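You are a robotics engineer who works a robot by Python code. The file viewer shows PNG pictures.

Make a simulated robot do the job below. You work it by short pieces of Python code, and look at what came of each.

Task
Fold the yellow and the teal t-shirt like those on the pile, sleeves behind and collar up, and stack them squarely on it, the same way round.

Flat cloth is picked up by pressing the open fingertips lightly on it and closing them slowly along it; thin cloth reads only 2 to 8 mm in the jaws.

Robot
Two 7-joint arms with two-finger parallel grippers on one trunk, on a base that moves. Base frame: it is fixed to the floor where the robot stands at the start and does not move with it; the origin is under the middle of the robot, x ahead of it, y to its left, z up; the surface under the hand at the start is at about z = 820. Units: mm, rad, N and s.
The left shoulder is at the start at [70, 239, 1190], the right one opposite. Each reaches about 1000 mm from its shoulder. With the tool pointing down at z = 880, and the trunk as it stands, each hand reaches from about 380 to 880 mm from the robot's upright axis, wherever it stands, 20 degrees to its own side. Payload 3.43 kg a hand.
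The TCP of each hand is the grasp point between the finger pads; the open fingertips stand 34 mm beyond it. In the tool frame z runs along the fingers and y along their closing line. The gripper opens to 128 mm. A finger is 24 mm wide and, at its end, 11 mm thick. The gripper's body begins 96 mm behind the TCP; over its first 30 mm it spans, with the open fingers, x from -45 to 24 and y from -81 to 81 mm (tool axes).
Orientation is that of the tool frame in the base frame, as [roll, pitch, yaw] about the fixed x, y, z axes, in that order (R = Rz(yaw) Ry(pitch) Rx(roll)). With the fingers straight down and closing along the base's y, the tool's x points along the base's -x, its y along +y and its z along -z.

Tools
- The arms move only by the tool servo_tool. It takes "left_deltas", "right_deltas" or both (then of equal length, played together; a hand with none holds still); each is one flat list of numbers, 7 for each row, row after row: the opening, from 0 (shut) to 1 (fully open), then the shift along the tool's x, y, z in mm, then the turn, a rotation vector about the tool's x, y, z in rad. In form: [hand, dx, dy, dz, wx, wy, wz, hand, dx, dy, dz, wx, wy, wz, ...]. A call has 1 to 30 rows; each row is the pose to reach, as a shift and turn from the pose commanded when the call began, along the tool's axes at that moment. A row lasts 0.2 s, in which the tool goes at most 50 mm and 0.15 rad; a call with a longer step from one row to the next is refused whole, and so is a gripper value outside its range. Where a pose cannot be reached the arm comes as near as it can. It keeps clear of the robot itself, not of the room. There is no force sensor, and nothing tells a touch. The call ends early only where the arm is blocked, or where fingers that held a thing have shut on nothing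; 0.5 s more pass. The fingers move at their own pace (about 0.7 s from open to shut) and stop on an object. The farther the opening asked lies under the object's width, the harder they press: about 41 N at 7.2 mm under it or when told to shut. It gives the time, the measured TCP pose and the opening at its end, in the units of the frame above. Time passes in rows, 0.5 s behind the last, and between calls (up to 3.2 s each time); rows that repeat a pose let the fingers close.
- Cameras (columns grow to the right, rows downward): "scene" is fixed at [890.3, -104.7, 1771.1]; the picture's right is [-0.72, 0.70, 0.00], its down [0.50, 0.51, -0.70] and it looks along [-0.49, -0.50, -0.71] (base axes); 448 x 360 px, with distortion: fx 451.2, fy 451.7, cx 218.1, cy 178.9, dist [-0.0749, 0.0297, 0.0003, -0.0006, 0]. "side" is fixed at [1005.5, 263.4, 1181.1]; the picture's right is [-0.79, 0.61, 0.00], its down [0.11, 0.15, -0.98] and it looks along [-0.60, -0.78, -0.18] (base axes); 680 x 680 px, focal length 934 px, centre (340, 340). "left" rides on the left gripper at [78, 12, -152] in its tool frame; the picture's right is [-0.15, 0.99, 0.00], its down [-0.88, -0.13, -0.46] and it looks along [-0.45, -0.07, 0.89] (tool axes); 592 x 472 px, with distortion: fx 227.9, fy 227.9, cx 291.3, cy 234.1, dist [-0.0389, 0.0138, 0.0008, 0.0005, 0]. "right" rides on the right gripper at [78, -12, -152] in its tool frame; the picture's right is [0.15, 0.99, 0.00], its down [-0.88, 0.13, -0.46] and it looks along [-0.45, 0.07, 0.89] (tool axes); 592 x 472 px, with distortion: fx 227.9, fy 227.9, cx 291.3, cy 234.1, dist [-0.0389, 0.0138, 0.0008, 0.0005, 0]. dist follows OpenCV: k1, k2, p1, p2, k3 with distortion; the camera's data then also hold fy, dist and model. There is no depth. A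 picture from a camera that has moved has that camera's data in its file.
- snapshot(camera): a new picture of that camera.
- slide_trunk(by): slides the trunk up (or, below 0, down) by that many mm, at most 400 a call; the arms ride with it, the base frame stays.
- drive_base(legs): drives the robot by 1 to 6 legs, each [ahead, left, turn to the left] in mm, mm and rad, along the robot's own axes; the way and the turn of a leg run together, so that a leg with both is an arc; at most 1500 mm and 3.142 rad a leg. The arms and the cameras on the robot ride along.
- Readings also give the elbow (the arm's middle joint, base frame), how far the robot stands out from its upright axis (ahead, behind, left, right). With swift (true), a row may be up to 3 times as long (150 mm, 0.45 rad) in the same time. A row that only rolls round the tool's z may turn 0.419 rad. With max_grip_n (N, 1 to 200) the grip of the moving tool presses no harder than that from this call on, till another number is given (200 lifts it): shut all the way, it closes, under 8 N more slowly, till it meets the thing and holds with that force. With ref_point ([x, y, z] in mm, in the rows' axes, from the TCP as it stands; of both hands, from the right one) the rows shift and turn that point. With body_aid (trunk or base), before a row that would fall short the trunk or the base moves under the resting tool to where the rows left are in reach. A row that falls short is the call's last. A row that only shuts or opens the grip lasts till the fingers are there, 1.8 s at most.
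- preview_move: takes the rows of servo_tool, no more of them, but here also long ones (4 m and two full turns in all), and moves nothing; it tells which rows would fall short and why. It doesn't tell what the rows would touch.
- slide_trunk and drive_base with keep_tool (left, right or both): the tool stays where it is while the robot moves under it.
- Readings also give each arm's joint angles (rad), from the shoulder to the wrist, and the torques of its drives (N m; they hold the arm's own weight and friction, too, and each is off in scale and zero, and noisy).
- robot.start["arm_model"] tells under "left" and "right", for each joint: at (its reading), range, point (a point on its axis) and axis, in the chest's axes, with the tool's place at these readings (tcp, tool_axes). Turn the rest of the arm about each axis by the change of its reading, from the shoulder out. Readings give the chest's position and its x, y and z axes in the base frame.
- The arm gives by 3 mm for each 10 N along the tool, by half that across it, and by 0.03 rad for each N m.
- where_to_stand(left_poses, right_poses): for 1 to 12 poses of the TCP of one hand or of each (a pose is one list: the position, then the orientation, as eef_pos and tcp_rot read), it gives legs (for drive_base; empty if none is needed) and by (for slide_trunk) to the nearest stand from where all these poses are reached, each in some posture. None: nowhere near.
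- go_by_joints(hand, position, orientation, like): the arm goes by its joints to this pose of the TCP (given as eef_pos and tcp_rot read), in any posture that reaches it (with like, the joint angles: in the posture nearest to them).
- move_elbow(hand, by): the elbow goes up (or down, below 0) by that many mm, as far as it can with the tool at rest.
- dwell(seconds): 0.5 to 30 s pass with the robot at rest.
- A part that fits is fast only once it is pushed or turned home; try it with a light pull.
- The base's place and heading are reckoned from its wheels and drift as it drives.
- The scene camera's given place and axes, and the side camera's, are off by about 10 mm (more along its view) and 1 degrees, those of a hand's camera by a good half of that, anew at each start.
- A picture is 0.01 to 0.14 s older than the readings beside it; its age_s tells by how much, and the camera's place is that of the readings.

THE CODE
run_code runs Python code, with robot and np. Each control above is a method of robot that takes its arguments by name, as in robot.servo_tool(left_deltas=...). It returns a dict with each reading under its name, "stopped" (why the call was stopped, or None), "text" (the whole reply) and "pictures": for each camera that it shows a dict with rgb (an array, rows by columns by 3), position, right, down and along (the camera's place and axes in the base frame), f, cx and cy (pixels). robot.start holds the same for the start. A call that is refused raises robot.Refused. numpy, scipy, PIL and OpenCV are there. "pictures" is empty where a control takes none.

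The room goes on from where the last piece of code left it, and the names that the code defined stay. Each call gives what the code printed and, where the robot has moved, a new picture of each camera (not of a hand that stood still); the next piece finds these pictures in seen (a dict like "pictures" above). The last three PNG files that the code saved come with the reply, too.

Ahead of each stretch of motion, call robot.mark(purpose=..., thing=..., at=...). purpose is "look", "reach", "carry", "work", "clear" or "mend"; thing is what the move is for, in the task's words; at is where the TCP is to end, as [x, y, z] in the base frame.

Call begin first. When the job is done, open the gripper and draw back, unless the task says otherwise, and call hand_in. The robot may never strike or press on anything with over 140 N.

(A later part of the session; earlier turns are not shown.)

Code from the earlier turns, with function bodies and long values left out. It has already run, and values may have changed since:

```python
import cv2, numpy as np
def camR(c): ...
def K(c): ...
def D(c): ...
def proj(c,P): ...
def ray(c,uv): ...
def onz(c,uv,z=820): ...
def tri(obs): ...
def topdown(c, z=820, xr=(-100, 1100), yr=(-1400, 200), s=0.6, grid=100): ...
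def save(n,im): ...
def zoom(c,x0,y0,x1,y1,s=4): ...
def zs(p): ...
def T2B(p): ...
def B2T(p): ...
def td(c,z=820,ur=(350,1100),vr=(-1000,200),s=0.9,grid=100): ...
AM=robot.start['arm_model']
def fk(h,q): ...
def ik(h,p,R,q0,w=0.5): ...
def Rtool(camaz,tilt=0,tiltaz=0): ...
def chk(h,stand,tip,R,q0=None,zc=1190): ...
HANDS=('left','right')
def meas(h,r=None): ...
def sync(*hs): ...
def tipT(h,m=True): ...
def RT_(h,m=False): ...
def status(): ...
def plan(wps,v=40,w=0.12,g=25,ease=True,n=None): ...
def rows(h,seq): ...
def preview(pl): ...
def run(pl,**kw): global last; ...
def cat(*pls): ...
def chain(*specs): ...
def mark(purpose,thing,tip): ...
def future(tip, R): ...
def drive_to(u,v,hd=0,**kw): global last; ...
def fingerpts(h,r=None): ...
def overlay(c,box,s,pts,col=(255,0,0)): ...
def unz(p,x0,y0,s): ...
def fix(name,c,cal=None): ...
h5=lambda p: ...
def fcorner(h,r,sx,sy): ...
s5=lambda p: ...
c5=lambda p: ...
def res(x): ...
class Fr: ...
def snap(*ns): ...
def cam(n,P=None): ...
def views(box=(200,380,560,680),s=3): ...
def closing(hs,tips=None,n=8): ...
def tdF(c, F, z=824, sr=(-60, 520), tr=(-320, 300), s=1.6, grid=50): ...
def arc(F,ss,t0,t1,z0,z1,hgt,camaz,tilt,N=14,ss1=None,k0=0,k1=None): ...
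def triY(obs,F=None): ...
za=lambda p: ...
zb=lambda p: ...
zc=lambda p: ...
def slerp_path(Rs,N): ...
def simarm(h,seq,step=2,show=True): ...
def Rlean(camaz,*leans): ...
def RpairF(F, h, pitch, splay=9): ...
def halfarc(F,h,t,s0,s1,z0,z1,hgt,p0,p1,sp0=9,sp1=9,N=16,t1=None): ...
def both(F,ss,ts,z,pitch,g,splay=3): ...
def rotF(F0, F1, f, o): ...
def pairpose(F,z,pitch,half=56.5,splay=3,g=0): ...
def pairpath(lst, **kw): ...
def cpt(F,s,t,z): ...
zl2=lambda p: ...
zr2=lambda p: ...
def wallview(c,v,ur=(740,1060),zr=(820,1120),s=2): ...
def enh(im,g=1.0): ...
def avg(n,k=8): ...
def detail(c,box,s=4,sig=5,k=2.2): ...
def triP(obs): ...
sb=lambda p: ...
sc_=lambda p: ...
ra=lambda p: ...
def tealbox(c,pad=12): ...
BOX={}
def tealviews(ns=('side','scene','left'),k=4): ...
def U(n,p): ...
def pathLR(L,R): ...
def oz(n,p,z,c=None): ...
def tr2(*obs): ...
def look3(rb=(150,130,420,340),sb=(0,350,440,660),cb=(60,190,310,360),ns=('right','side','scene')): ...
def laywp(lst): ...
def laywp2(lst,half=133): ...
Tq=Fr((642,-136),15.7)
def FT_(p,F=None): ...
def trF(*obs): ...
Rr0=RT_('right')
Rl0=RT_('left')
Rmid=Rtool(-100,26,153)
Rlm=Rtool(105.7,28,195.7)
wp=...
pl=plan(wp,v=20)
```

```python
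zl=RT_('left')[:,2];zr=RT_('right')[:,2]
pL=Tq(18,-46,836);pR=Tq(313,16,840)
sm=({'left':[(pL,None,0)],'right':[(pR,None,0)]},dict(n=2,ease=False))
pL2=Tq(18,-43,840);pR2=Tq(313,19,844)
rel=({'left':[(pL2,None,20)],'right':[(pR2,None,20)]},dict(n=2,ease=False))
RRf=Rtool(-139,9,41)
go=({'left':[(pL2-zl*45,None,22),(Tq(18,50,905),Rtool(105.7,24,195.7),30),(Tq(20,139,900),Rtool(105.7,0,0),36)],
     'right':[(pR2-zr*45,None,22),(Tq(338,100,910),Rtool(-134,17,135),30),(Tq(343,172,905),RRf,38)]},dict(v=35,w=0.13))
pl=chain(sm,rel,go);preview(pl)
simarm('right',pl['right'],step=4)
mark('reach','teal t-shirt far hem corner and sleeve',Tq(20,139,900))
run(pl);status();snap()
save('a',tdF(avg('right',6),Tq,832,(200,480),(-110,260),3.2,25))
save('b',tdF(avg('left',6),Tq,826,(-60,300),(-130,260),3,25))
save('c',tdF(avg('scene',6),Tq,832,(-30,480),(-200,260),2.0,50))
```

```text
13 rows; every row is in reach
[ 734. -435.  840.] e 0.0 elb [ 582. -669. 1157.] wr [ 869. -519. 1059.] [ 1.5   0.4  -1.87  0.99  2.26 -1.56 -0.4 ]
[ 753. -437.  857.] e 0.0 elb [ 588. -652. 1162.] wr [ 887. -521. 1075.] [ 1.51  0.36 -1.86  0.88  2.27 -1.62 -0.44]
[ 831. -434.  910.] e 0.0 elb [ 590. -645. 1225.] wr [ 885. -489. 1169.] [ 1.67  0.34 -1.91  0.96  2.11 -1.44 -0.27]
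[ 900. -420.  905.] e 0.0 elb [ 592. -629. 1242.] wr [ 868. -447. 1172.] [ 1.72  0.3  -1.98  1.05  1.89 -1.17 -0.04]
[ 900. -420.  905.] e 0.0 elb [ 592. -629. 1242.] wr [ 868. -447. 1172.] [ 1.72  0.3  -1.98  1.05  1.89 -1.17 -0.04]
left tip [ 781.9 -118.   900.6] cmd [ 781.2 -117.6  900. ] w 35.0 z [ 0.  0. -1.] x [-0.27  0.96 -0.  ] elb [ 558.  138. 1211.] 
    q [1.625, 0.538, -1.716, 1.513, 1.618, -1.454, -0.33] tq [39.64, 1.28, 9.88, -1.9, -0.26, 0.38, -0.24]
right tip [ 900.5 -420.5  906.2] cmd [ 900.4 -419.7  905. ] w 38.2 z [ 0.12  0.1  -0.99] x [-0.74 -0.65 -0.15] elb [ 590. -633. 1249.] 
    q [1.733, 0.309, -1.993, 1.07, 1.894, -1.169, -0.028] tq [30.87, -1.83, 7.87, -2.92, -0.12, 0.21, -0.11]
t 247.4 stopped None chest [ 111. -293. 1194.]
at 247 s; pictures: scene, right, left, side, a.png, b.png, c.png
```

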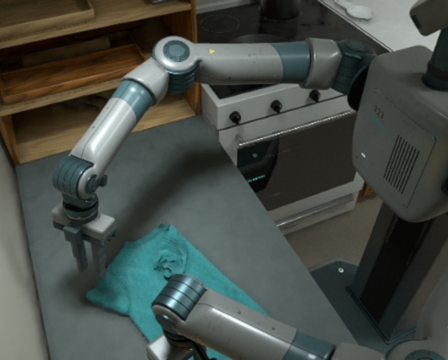

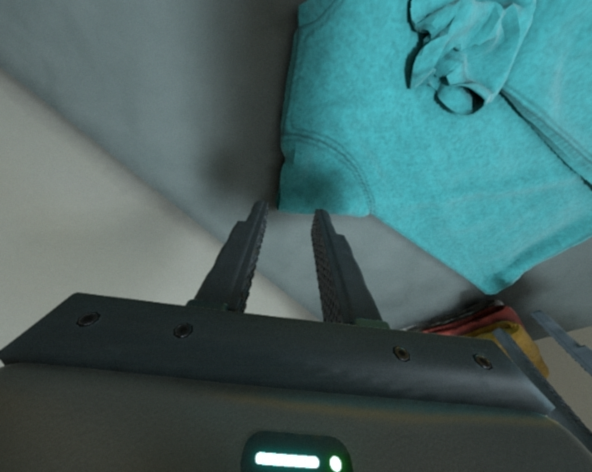

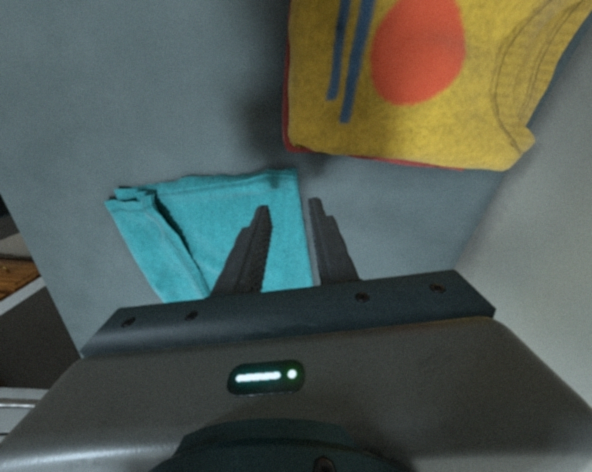

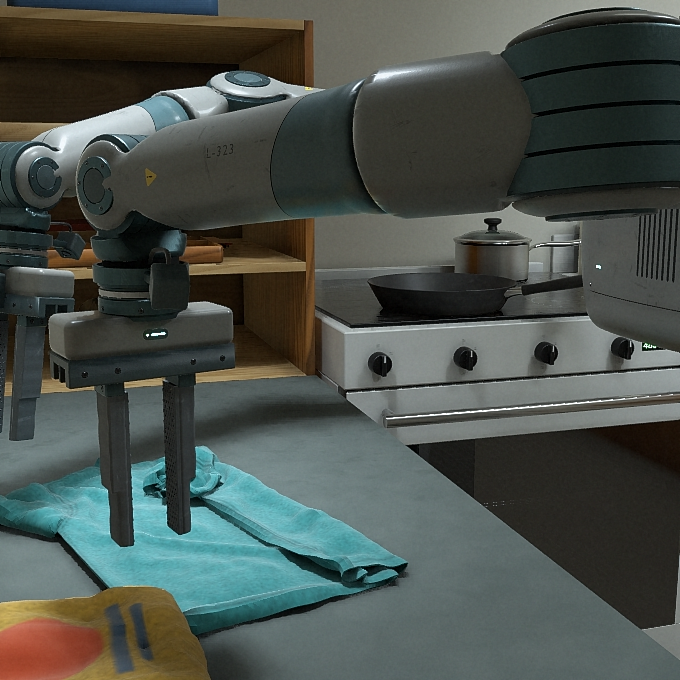

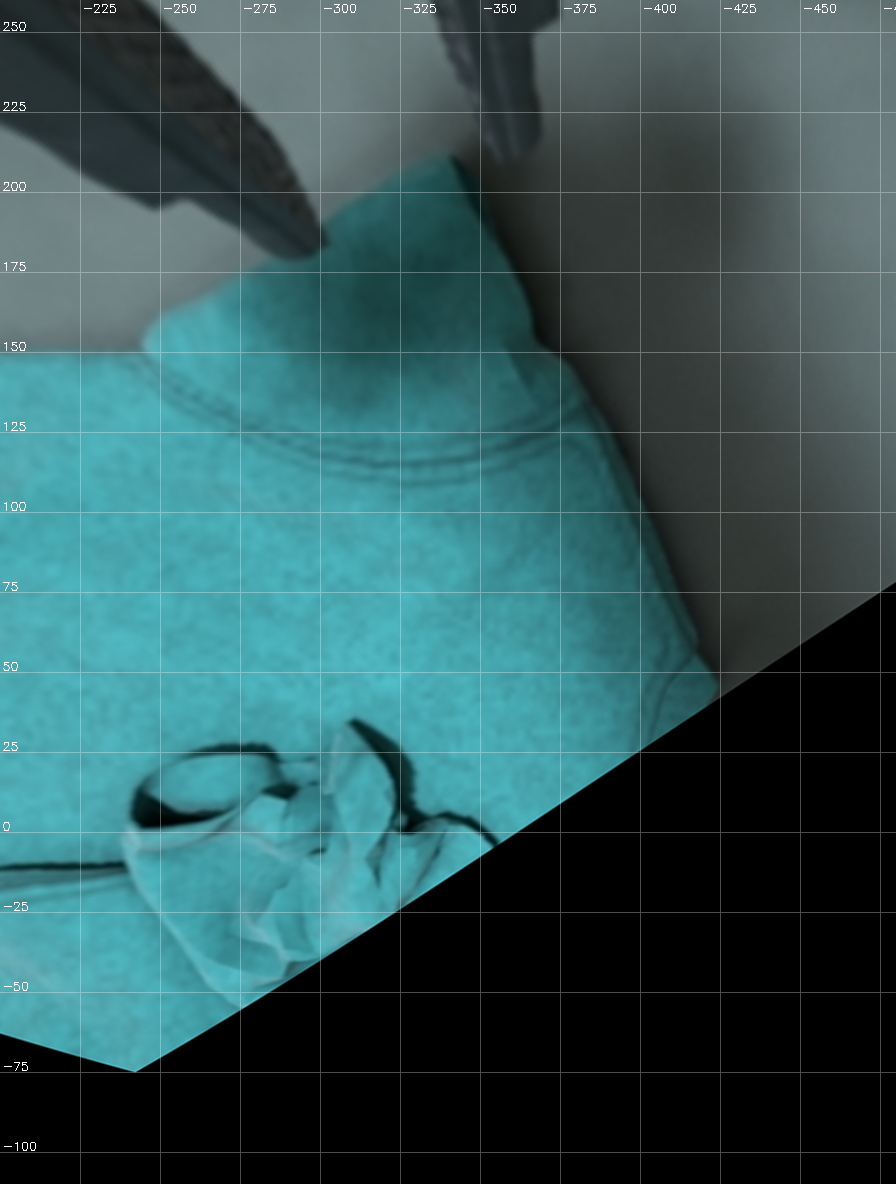

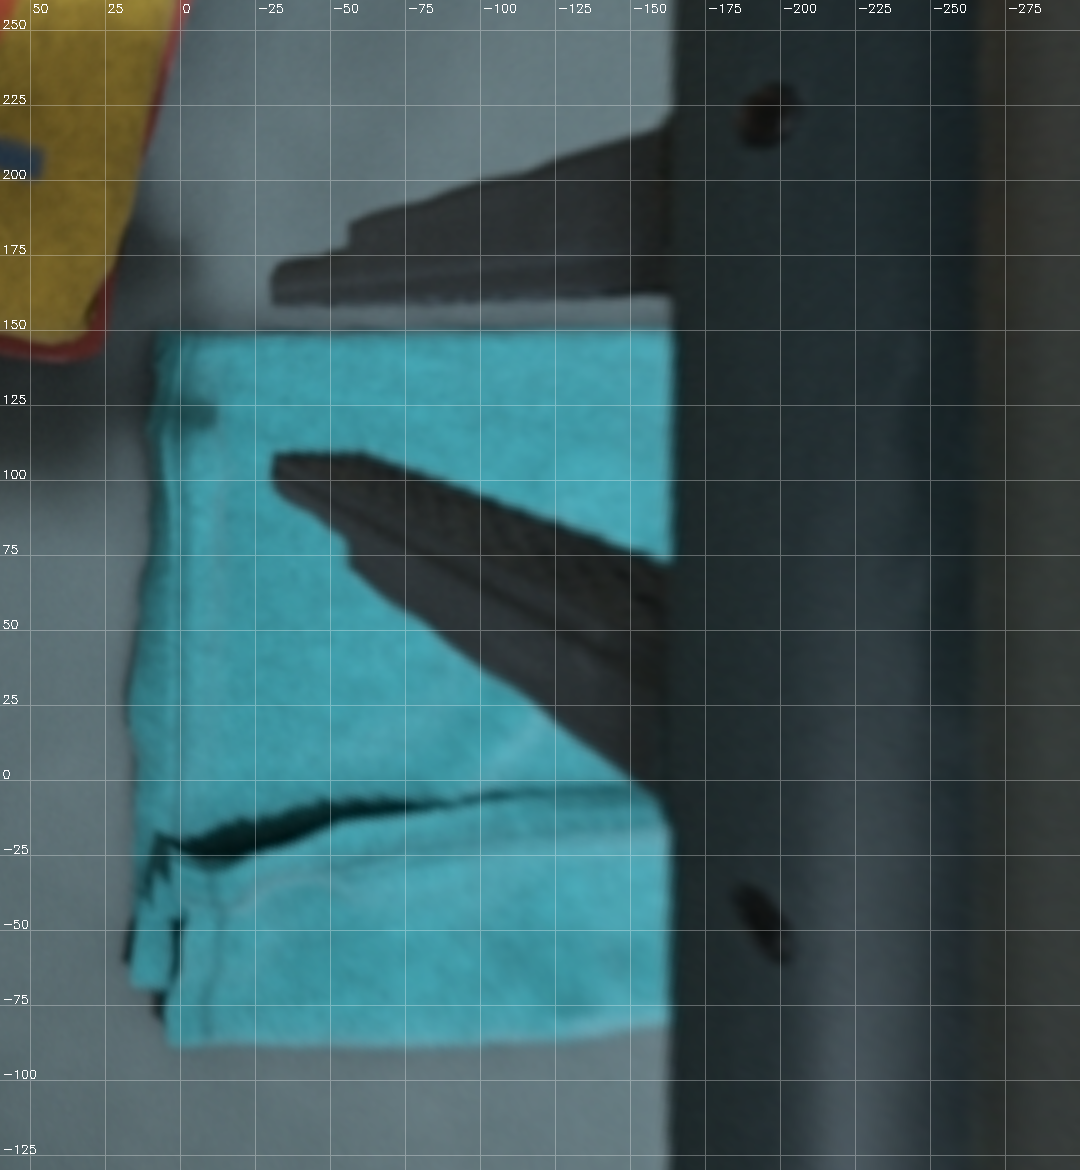

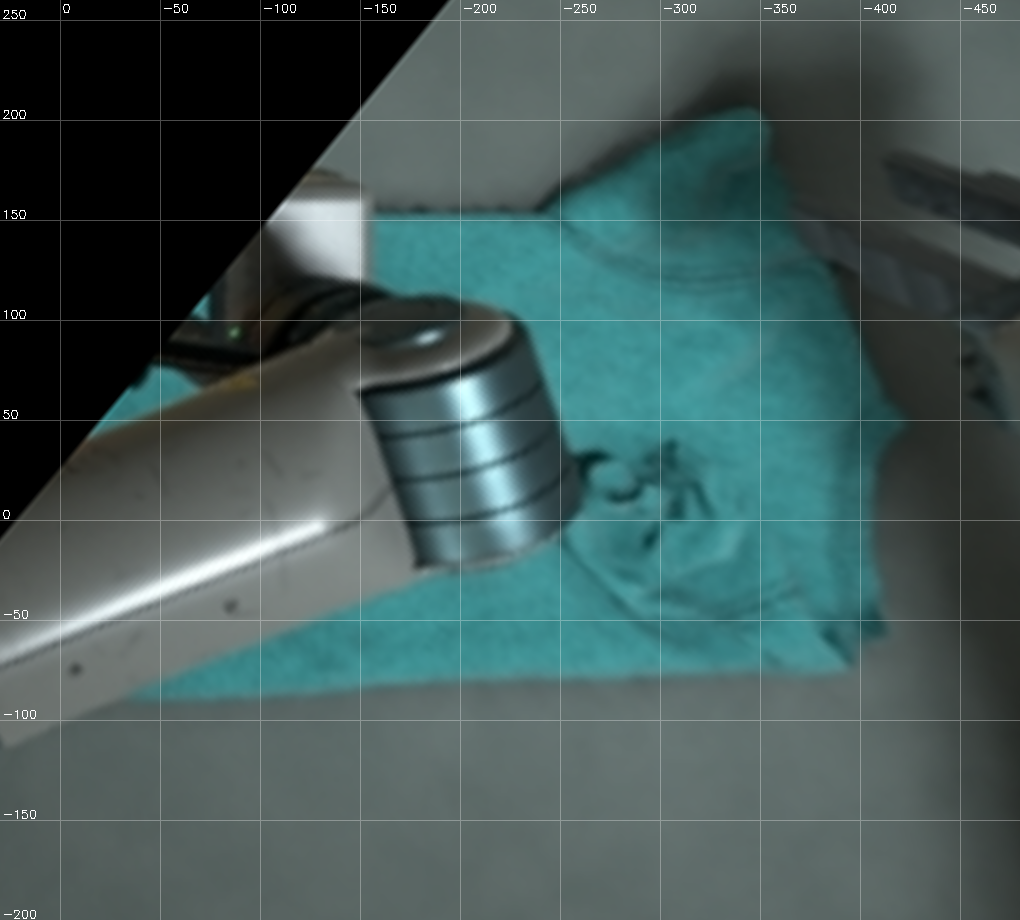

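```python
c=avg('side',8);b=(120,430,260,530);s=8;BOX['side']=(b[0],b[1],s);save('a',detail(c,b,s,sig=7,k=1.8))
c=avg('right',8);b=(380,0,560,140);s=6.5;BOX['right']=(b[0],b[1],s);save('b',detail(c,b,s,sig=7,k=1.8))
c=avg('side',8);b=(0,470,110,560);s=9;save('c',detail(c,b,s,sig=7,k=1.8))
```

```text
at 247 s; pictures: a.png, b.png, c.png
```

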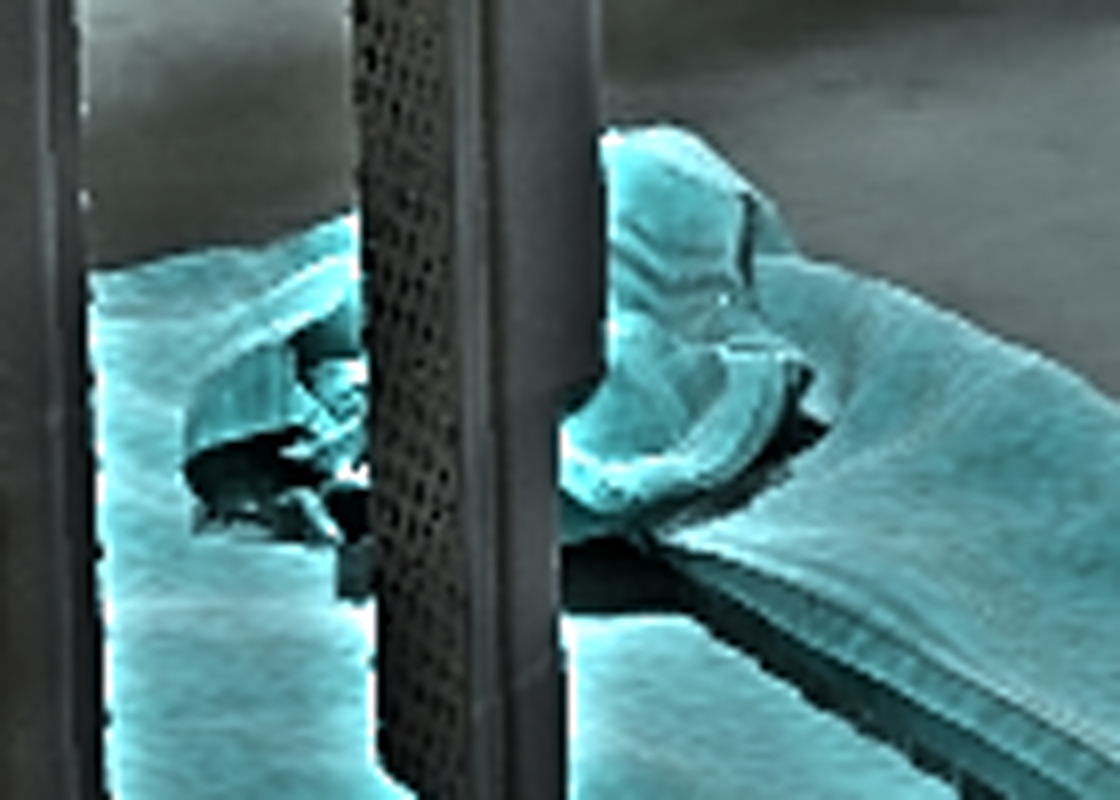

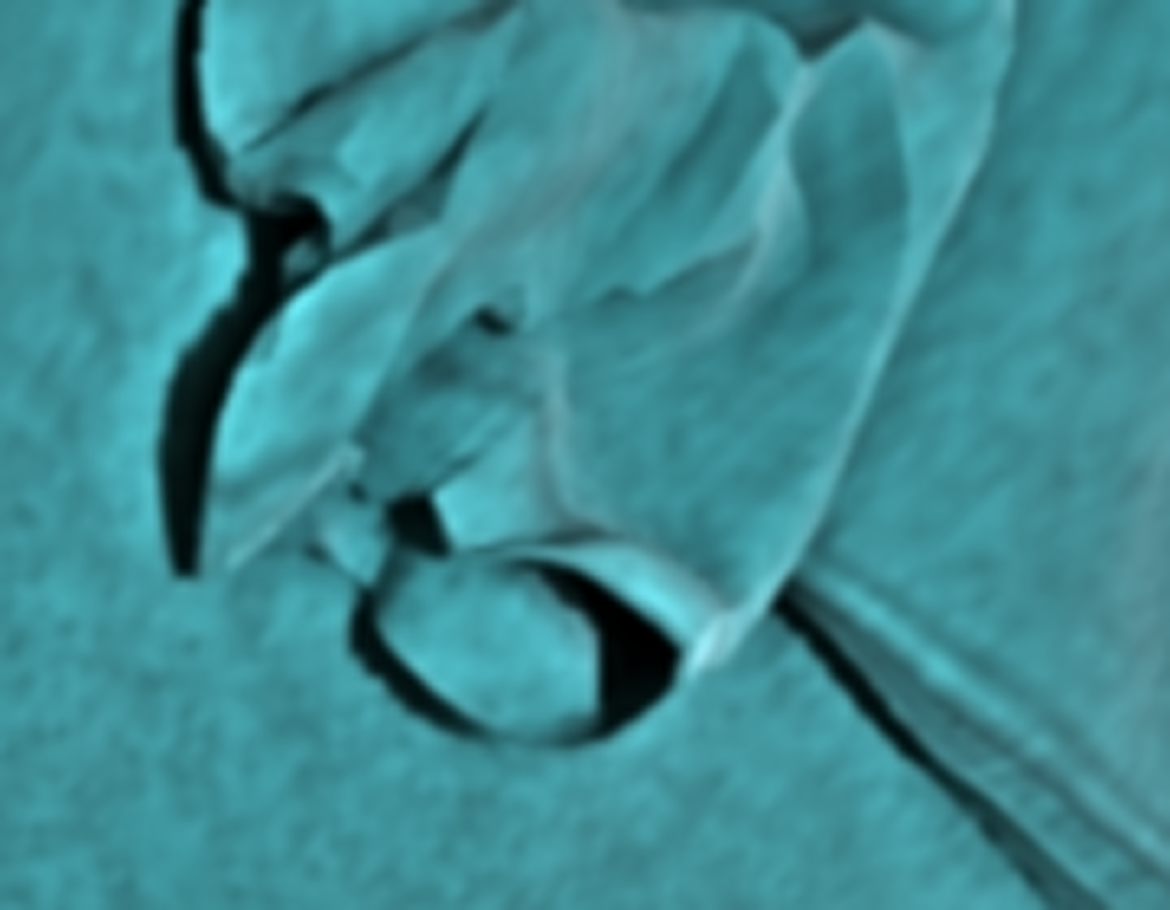

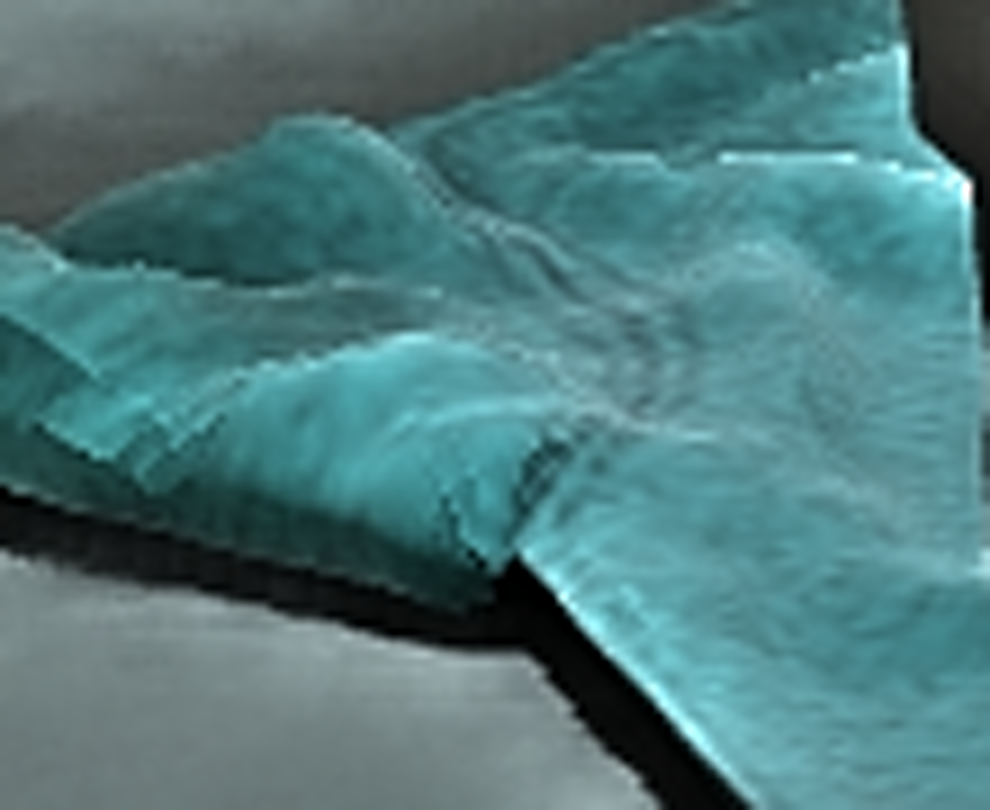

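```python
print('corner',trF(('side',(187,468)),('right',(230,565))))
print('mouth top',trF(('side',(610,490)),('right',(700,660))))
print('ridge',trF(('side',(790,360)),('right',(875,25))))
print('armpit',trF(('side',(650,535)),('right',(790,580))))
for p in [(230,565),(215,470),(250,330),(330,250),(350,450),(230,190),(200,50)]:
    print(p,[FT_(oz('right',p,z)) for z in (835,845)])
c=avg('scene',10);b=(140,230,200,290);s=14;BOX['scene']=(b[0],b[1],s);save('a',detail(c,b,s,sig=5,k=2.0))
```

```text
corner (array([306.5,  36.1, 834.8]), array([1.5, 1.5]))
mouth top (array([246.1,   4.4, 841.3]), array([2.9, 2.9]))
ridge (array([287.9, -41.7, 838.1]), array([3.7, 3.7]))
armpit (array([244.2,  -4.6, 836.1]), array([1.5, 1.5]))
(230, 565) [array([306. ,  34.6, 835. ]), array([309.8,  36.7, 845. ])]
(215, 470) [array([316.2,  28.7, 835. ]), array([319.5,  31. , 845. ])]
(250, 330) [array([324.2,  16.5, 835. ]), array([327.2,  19.4, 845. ])]
(330, 250) [array([322.5,   6. , 835. ]), array([325.5,   9.3, 845. ])]
(350, 450) [array([303.5,  17.4, 835. ]), array([307.3,  20.2, 845. ])]
(230, 190) [array([337.1,   9.2, 835. ]), array([339.5,  12.3, 845. ])]
(200, 50) [array([349.9,   3.1, 835. ]), array([351.8,   6.5, 845. ])]
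at 247 s; pictures: a.png
```

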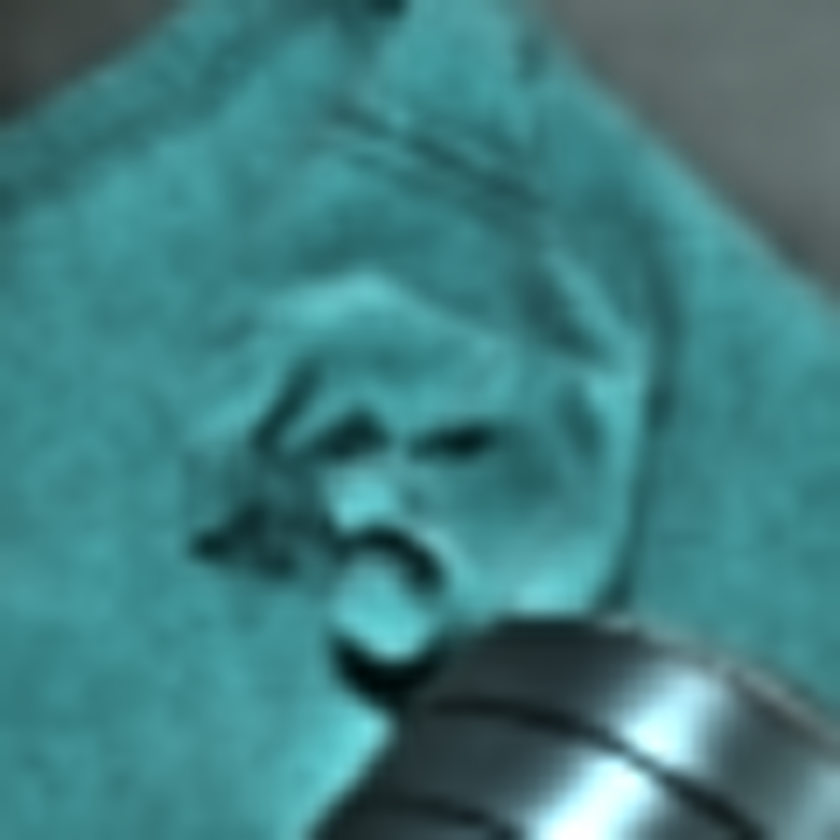

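```python
nn=np.array([0.87,0.49]);ee=np.array([-0.49,0.87])
c0=384*nn-3*ee;c1=370*nn-3*ee;print(c0,c1)
RLs=Rtool(105.7,0,0);RRs=Rtool(-135,7,45)
dn=({'left':[(Tq(17,133.5,858),RLs,36),(Tq(17,133.5,819),RLs,36)],'right':[(Tq(*c0,862),RRs,38),(Tq(*c0,820.5),RRs,38)]},dict(v=22))
hold=({'left':[(None,None,36)],'right':[(None,None,38)]},dict(n=1))
cl=({'left':[(Tq(17,119.5,820),None,0)],'right':[(Tq(*c1,822),None,0)]},dict(n=7,ease=False))
h2=({h:[(None,None,0)] for h in HANDS},dict(n=1))
pl=chain(dn,hold,cl,h2);preview(pl)
mark('reach','teal t-shirt far hem corner and sleeve',Tq(*c1,822))
run(pl);status();snap()
c=avg('right',4);b=(150,40,450,280);s=4;BOX['right']=(b[0],b[1],s);save('a',detail(c,b,s,sig=7,k=1.6))
c=avg('left',4);b=(150,100,450,300);s=4;BOX['left']=(b[0],b[1],s);save('b',detail(c,b,s,sig=7,k=1.6))
```

```text
[335.55 185.55] [323.37 178.69]
14 rows; every row is in reach
left tip [ 764.5 -120.6  822.4] cmd [ 761.6 -120.   820. ] w 3.8 z [ 0. -0. -1.] x [-0.27  0.96 -0.  ] elb [ 557.  142. 1169.] 
    q [1.524, 0.546, -1.763, 1.552, 1.527, -1.346, -0.286] tq [31.52, 0.91, 7.93, -1.16, 1.11, -0.2, -0.28]
right tip [ 903.4 -401.6  825.1] cmd [ 901.5 -399.   822. ] w 5.5 z [ 0.09  0.08 -0.99] x [-0.7  -0.7  -0.12] elb [ 601. -599. 1194.] 
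    q [1.606, 0.223, -2.007, 0.939, 1.871, -1.122, -0.124] tq [26.15, -2.95, 6.09, -0.51, 0.84, 0.09, 0.0]
t 250.5 stopped None chest [ 111. -293. 1193.]
at 250 s; pictures: scene, right, left, side, a.png, b.png
```

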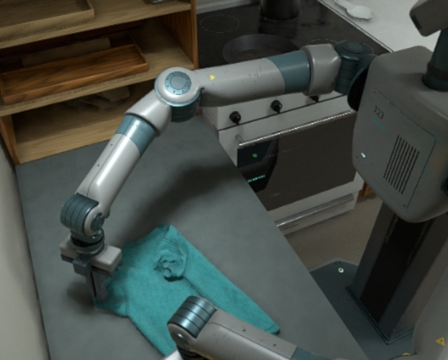

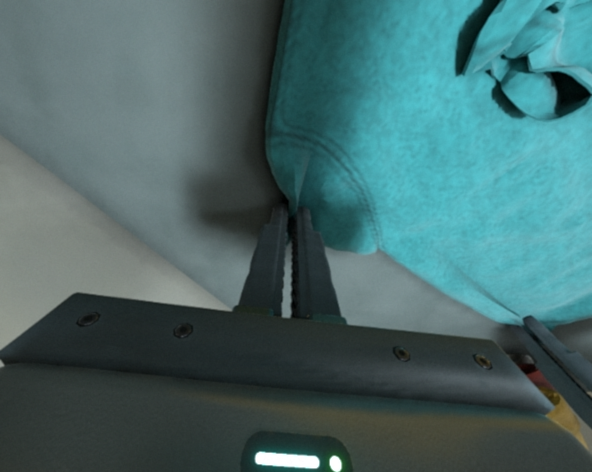

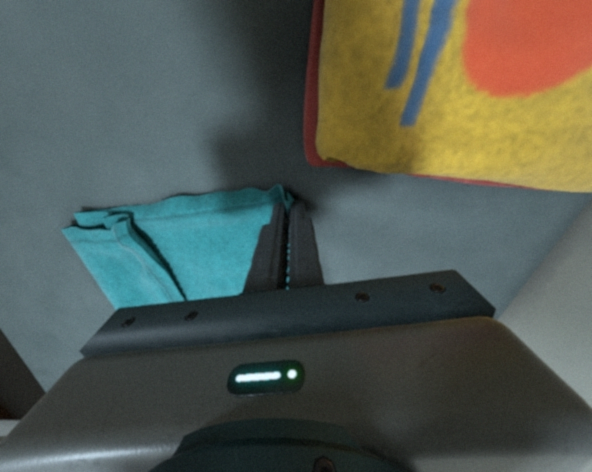

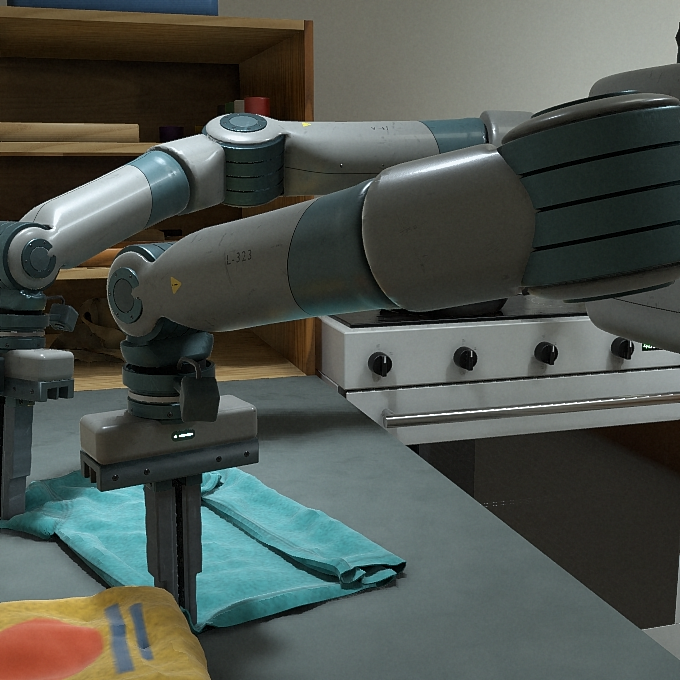

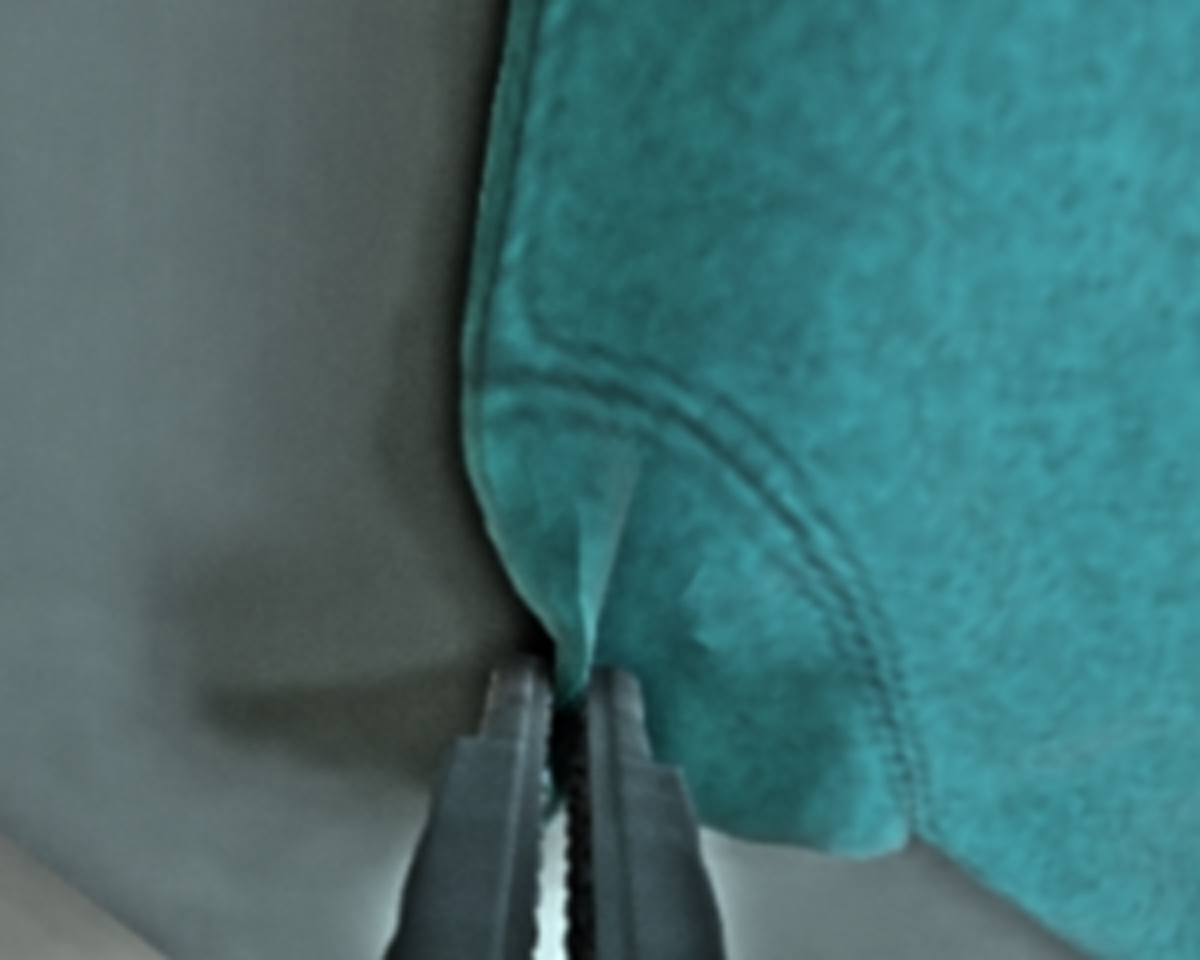

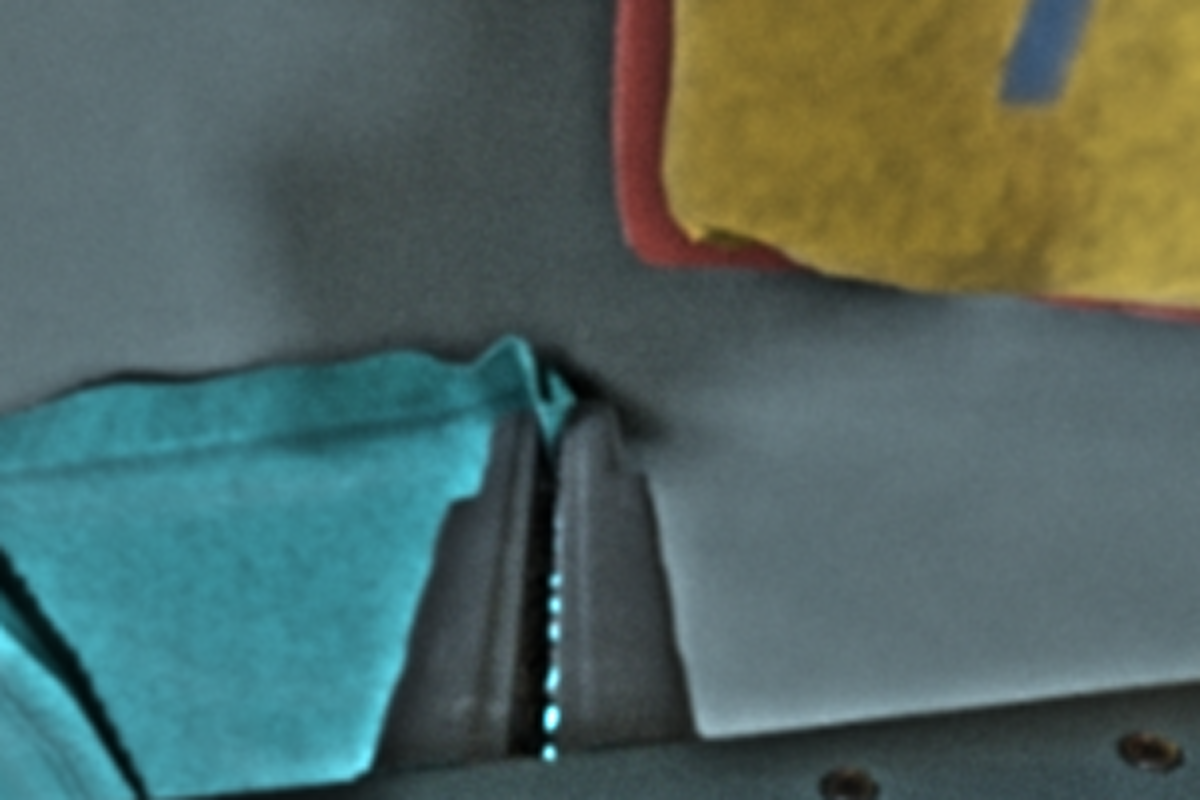

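```python
aL=arc(Tq,17,122,52,824,837,28,90,42)
aR=arc(Tq,325,180,22,826,851,54,0,0)
Rs=slerp_path([RT_('right'),Rtool(-75,14,75),Rtool(-20,26,70)],14)
aR=[(p,R,0) for (p,_,_),R in zip(aR,Rs)]
pl=plan({'left':aL,'right':aR},v=25);preview(pl)
simarm('left',pl['left'],step=6);simarm('right',pl['right'],step=5)
mark('work','teal t-shirt far side',Tq(325,22,851))
run(pl);status();snap()
save('a',tdF(avg('right',4),Tq,832,(-30,480),(-200,260),2.0,50))
save('b',tdF(avg('left',4),Tq,832,(-30,480),(-200,260),2.0,50))
save('c',tdF(avg('scene',4),Tq,832,(-30,480),(-200,260),2.0,50))
```

```text
18 rows; every row is in reach
[ 762. -120.  824.] e 0.0 elb [ 559.  142. 1169.] wr [ 757. -121. 1094.] [ 1.53  0.54 -1.77  1.56  1.51 -1.35 -0.27]
[ 744. -125.  854.] e 0.0 elb [ 549.  162. 1184.] wr [ 674. -145. 1115.] [ 1.57  0.59 -1.78  1.87  1.23 -1.37  0.04]
[ 708. -135.  855.] e 0.0 elb [ 551.  156. 1166.] wr [ 576. -172. 1087.] [ 1.52  0.57 -1.83  2.14  0.87 -1.53  0.36]
[ 697. -138.  837.] e 0.0 elb [ 558.  135. 1133.] wr [ 523. -187. 1038.] [ 1.45  0.52 -1.93  2.23  0.58 -1.68  0.52]
[ 901. -400.  829.] e 0.0 elb [ 601. -596. 1192.] wr [ 877. -425. 1097.] [ 1.6   0.22 -1.99  0.92  1.88 -1.13 -0.2 ]
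[ 869. -410.  879.] e 0.0 elb [ 585. -661. 1221.] wr [ 845. -459. 1143.] [ 1.66  0.38 -1.92  1.18  1.85 -1.13 -0.71]
[ 803. -428.  892.] e 0.0 elb [ 550. -739. 1226.] wr [ 777. -500. 1151.] [ 1.68  0.58 -1.87  1.52  1.78 -1.06 -1.15]
[ 755. -442.  864.] e 0.0 elb [ 512. -799. 1199.] wr [ 714. -543. 1111.] [ 1.62  0.75 -1.86  1.75  1.65 -0.9  -1.66]
[ 751. -443.  851.] e 0.0 elb [ 505. -807. 1186.] wr [ 711. -554. 1094.] [ 1.58  0.77 -1.85  1.76  1.66 -0.86 -1.87]
left tip [ 697.5 -139.4  836.9] cmd [ 696.7 -138.3  837. ] w 3.5 z [ 0.64  0.18 -0.74] x [-0.27  0.96  0.  ] elb [ 561.  129. 1151.] 
    q [1.496, 0.506, -1.986, 2.241, 0.595, -1.655, 0.574] tq [29.98, 0.92, 8.24, -1.58, -1.05, -0.13, -0.51]
right tip [ 750.9 -444.7  851.4] cmd [ 751.1 -442.9  851. ] w 4.0 z [ 0.15  0.41 -0.9 ] x [ 0.94 -0.34  0.  ] elb [ 504. -811. 1187.] 
    q [1.578, 0.78, -1.845, 1.772, 1.642, -0.864, -1.85] tq [25.07, -0.21, 9.58, -0.27, 0.0, 0.5, -0.13]
t 254.6 stopped None chest [ 110. -294. 1193.]
at 255 s; pictures: scene, right, left, side, a.png, b.png, c.png
```

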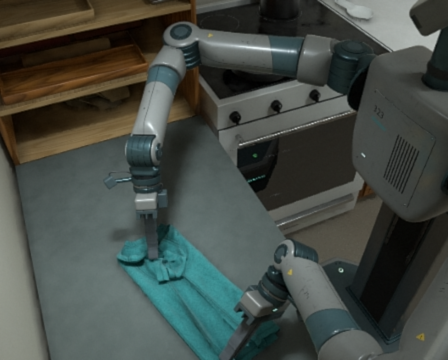

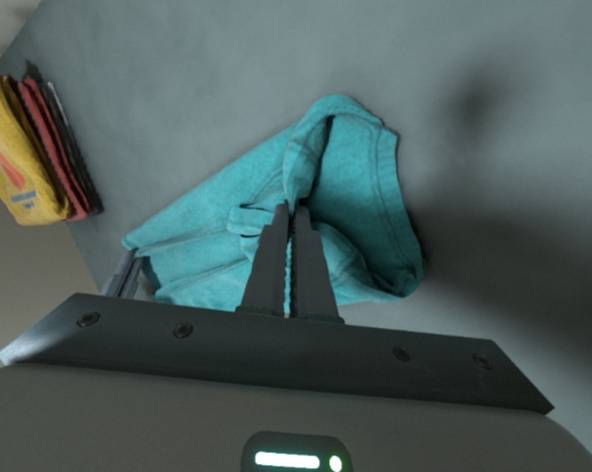

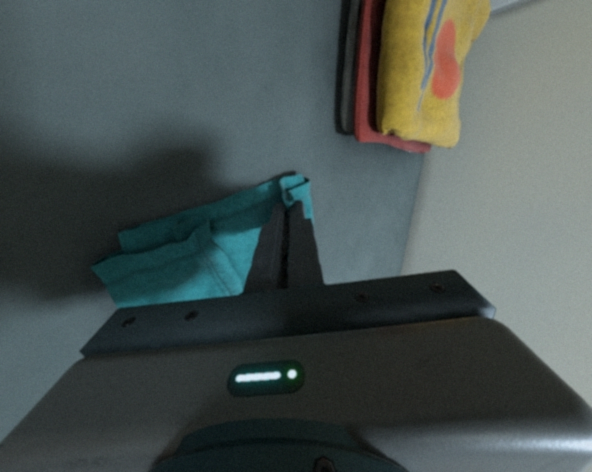

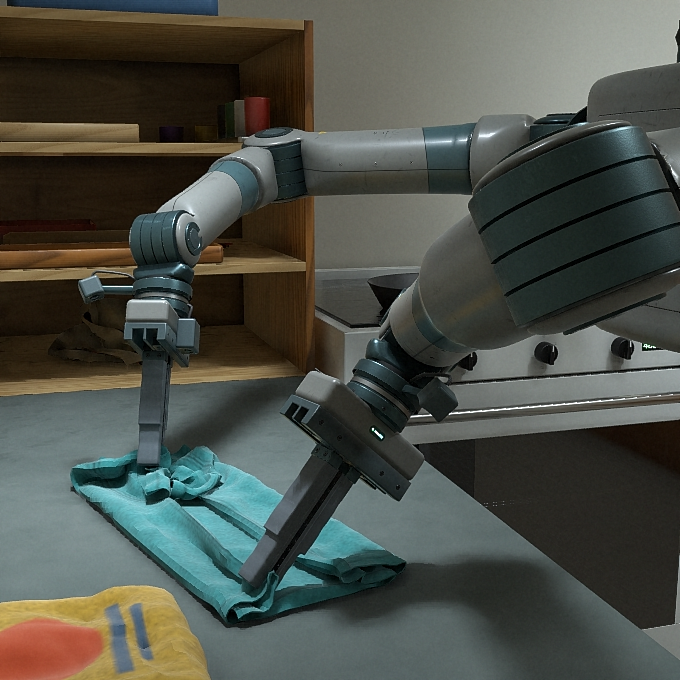

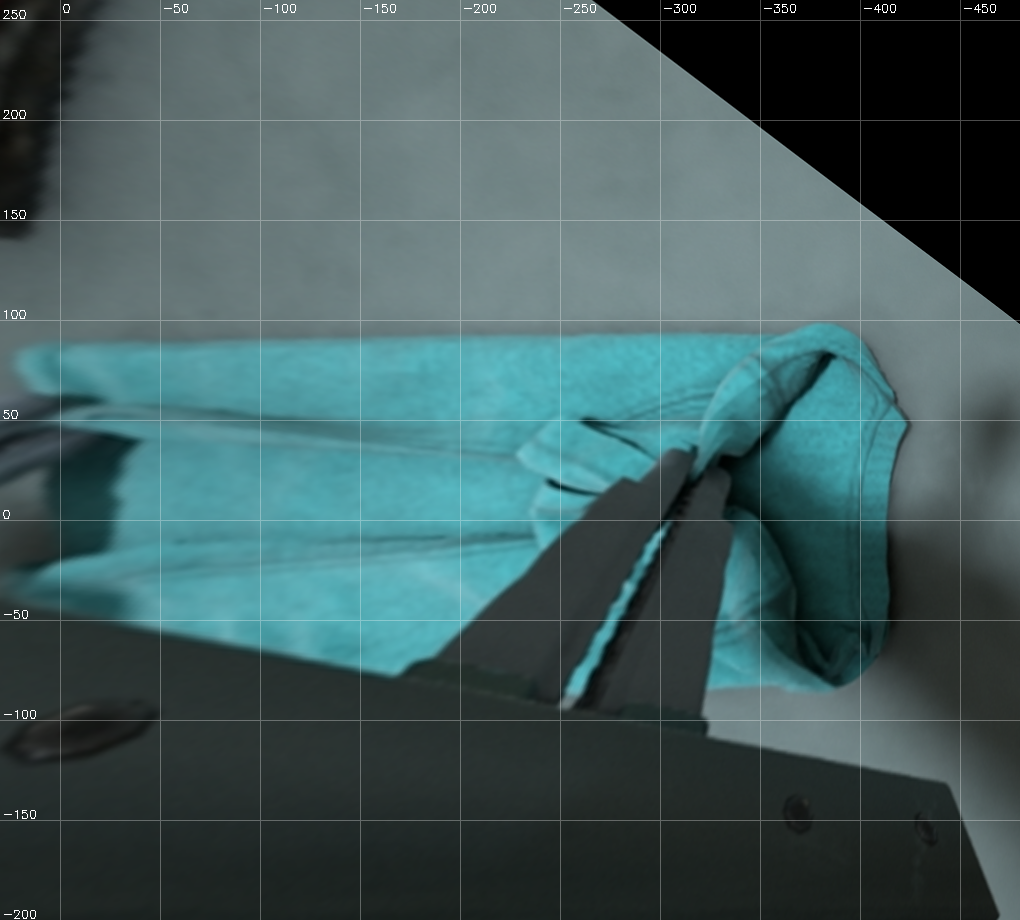

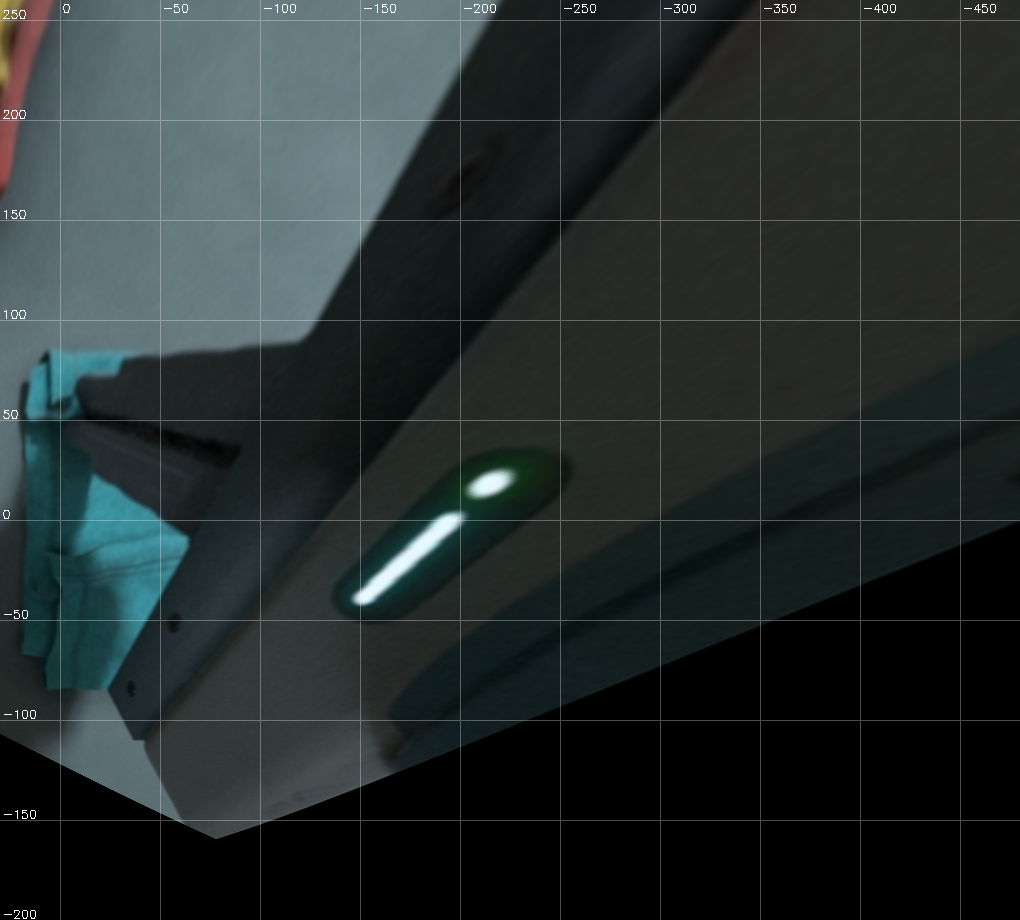

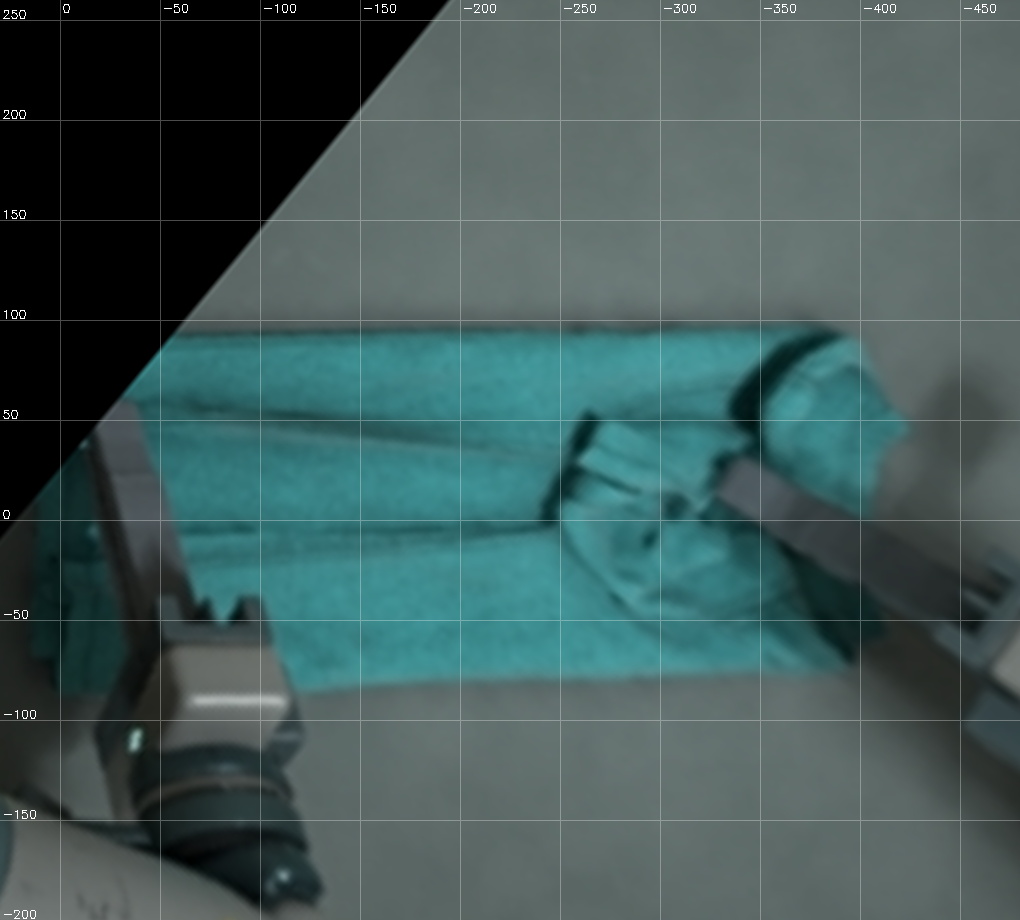

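```python
zl=RT_('left')[:,2];zr=RT_('right')[:,2]
pL=Tq(17,50,837);pR=Tq(324,9,849)
sm=({'left':[(pL,None,0)],'right':[(pR,None,0)]},dict(n=2,ease=False))
pL2=Tq(17,47,841);pR2=Tq(324,6,853)
rel=({'left':[(pL2,None,20)],'right':[(pR2,None,20)]},dict(n=2,ease=False))
ts=(-57,57)
hb=both(Tq,2,ts,895,3,36)
go=({'left':[(pL2-zl*45,None,22),(Tq(10,-40,905),Rtool(150,20,15),30),hb['left'][0]],
     'right':[(pR2-zr*50,None,22),(Tq(170,35,920),Rtool(-2,12,80),30),hb['right'][0]]},dict(v=42,w=0.13))
pl=chain(sm,rel,go);preview(pl)
simarm('left',pl['left'],step=4);simarm('right',pl['right'],step=4)
print([j['range'] for j in AM['right']['joints']] if 'joints' in AM['right'] else AM['right'].keys())
```

```text
20 rows; every row is in reach
[ 696. -139.  837.] e 0.0 elb [ 562.  129. 1150.] wr [ 522. -188. 1038.] [ 1.49  0.5  -1.99  2.23  0.6  -1.65  0.57]
[ 680. -143.  855.] e 0.0 elb [ 565.  125. 1157.] wr [ 506. -192. 1055.] [ 1.51  0.49 -1.97  2.29  0.63 -1.71  0.6 ]
[ 636. -152.  889.] e 0.0 elb [ 563.  130. 1164.] wr [ 503. -199. 1119.] [ 1.51  0.51 -1.76  2.35  0.93 -1.78  0.91]
[ 605. -156.  904.] e 0.0 elb [ 549.  157. 1159.] wr [ 520. -180. 1160.] [ 1.48  0.58 -1.58  2.34  1.18 -1.73  1.25]
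[ 594. -154.  899.] e 0.0 elb [ 538.  173. 1143.] wr [ 554. -164. 1165.] [ 1.43  0.63 -1.49  2.25  1.33 -1.69  1.59]
[ 588. -153.  895.] e 0.0 elb [ 525.  190. 1132.] wr [ 570. -144. 1164.] [ 1.39  0.67 -1.43  2.22  1.41 -1.64  1.8 ]
[ 745. -444.  850.] e 0.0 elb [ 502. -811. 1185.] wr [ 704. -555. 1093.] [ 1.57  0.78 -1.85  1.78  1.64 -0.86 -1.85]
[ 732. -455.  871.] e 0.0 elb [ 490. -824. 1196.] wr [ 692. -566. 1114.] [ 1.61  0.83 -1.84  1.83  1.65 -0.89 -1.84]
[ 725. -383.  908.] e 0.0 elb [ 539. -759. 1231.] wr [ 701. -470. 1163.] [ 1.7   0.63 -1.84  1.81  1.68 -1.03 -1.81]
[ 720. -281.  919.] e 0.0 elb [ 588. -640. 1252.] wr [ 712. -333. 1184.] [ 1.73  0.33 -1.83  1.65  1.74 -1.16 -1.85]
[ 706. -183.  904.] e 0.0 elb [ 602. -505. 1245.] wr [ 711. -193. 1174.] [ 1.71  0.02 -1.84  1.39  1.79 -1.31 -1.98]
[ 697. -123.  895.] e 0.0 elb [ 588. -415. 1231.] wr [ 707. -105. 1164.] [ 1.68 -0.2  -1.85  1.14  1.82 -1.42 -2.12]
dict_keys(['at', 'range', 'point', 'axis', 'slides', 'tcp', 'tool_axes'])
at 255 s; pictures: scene, side
```

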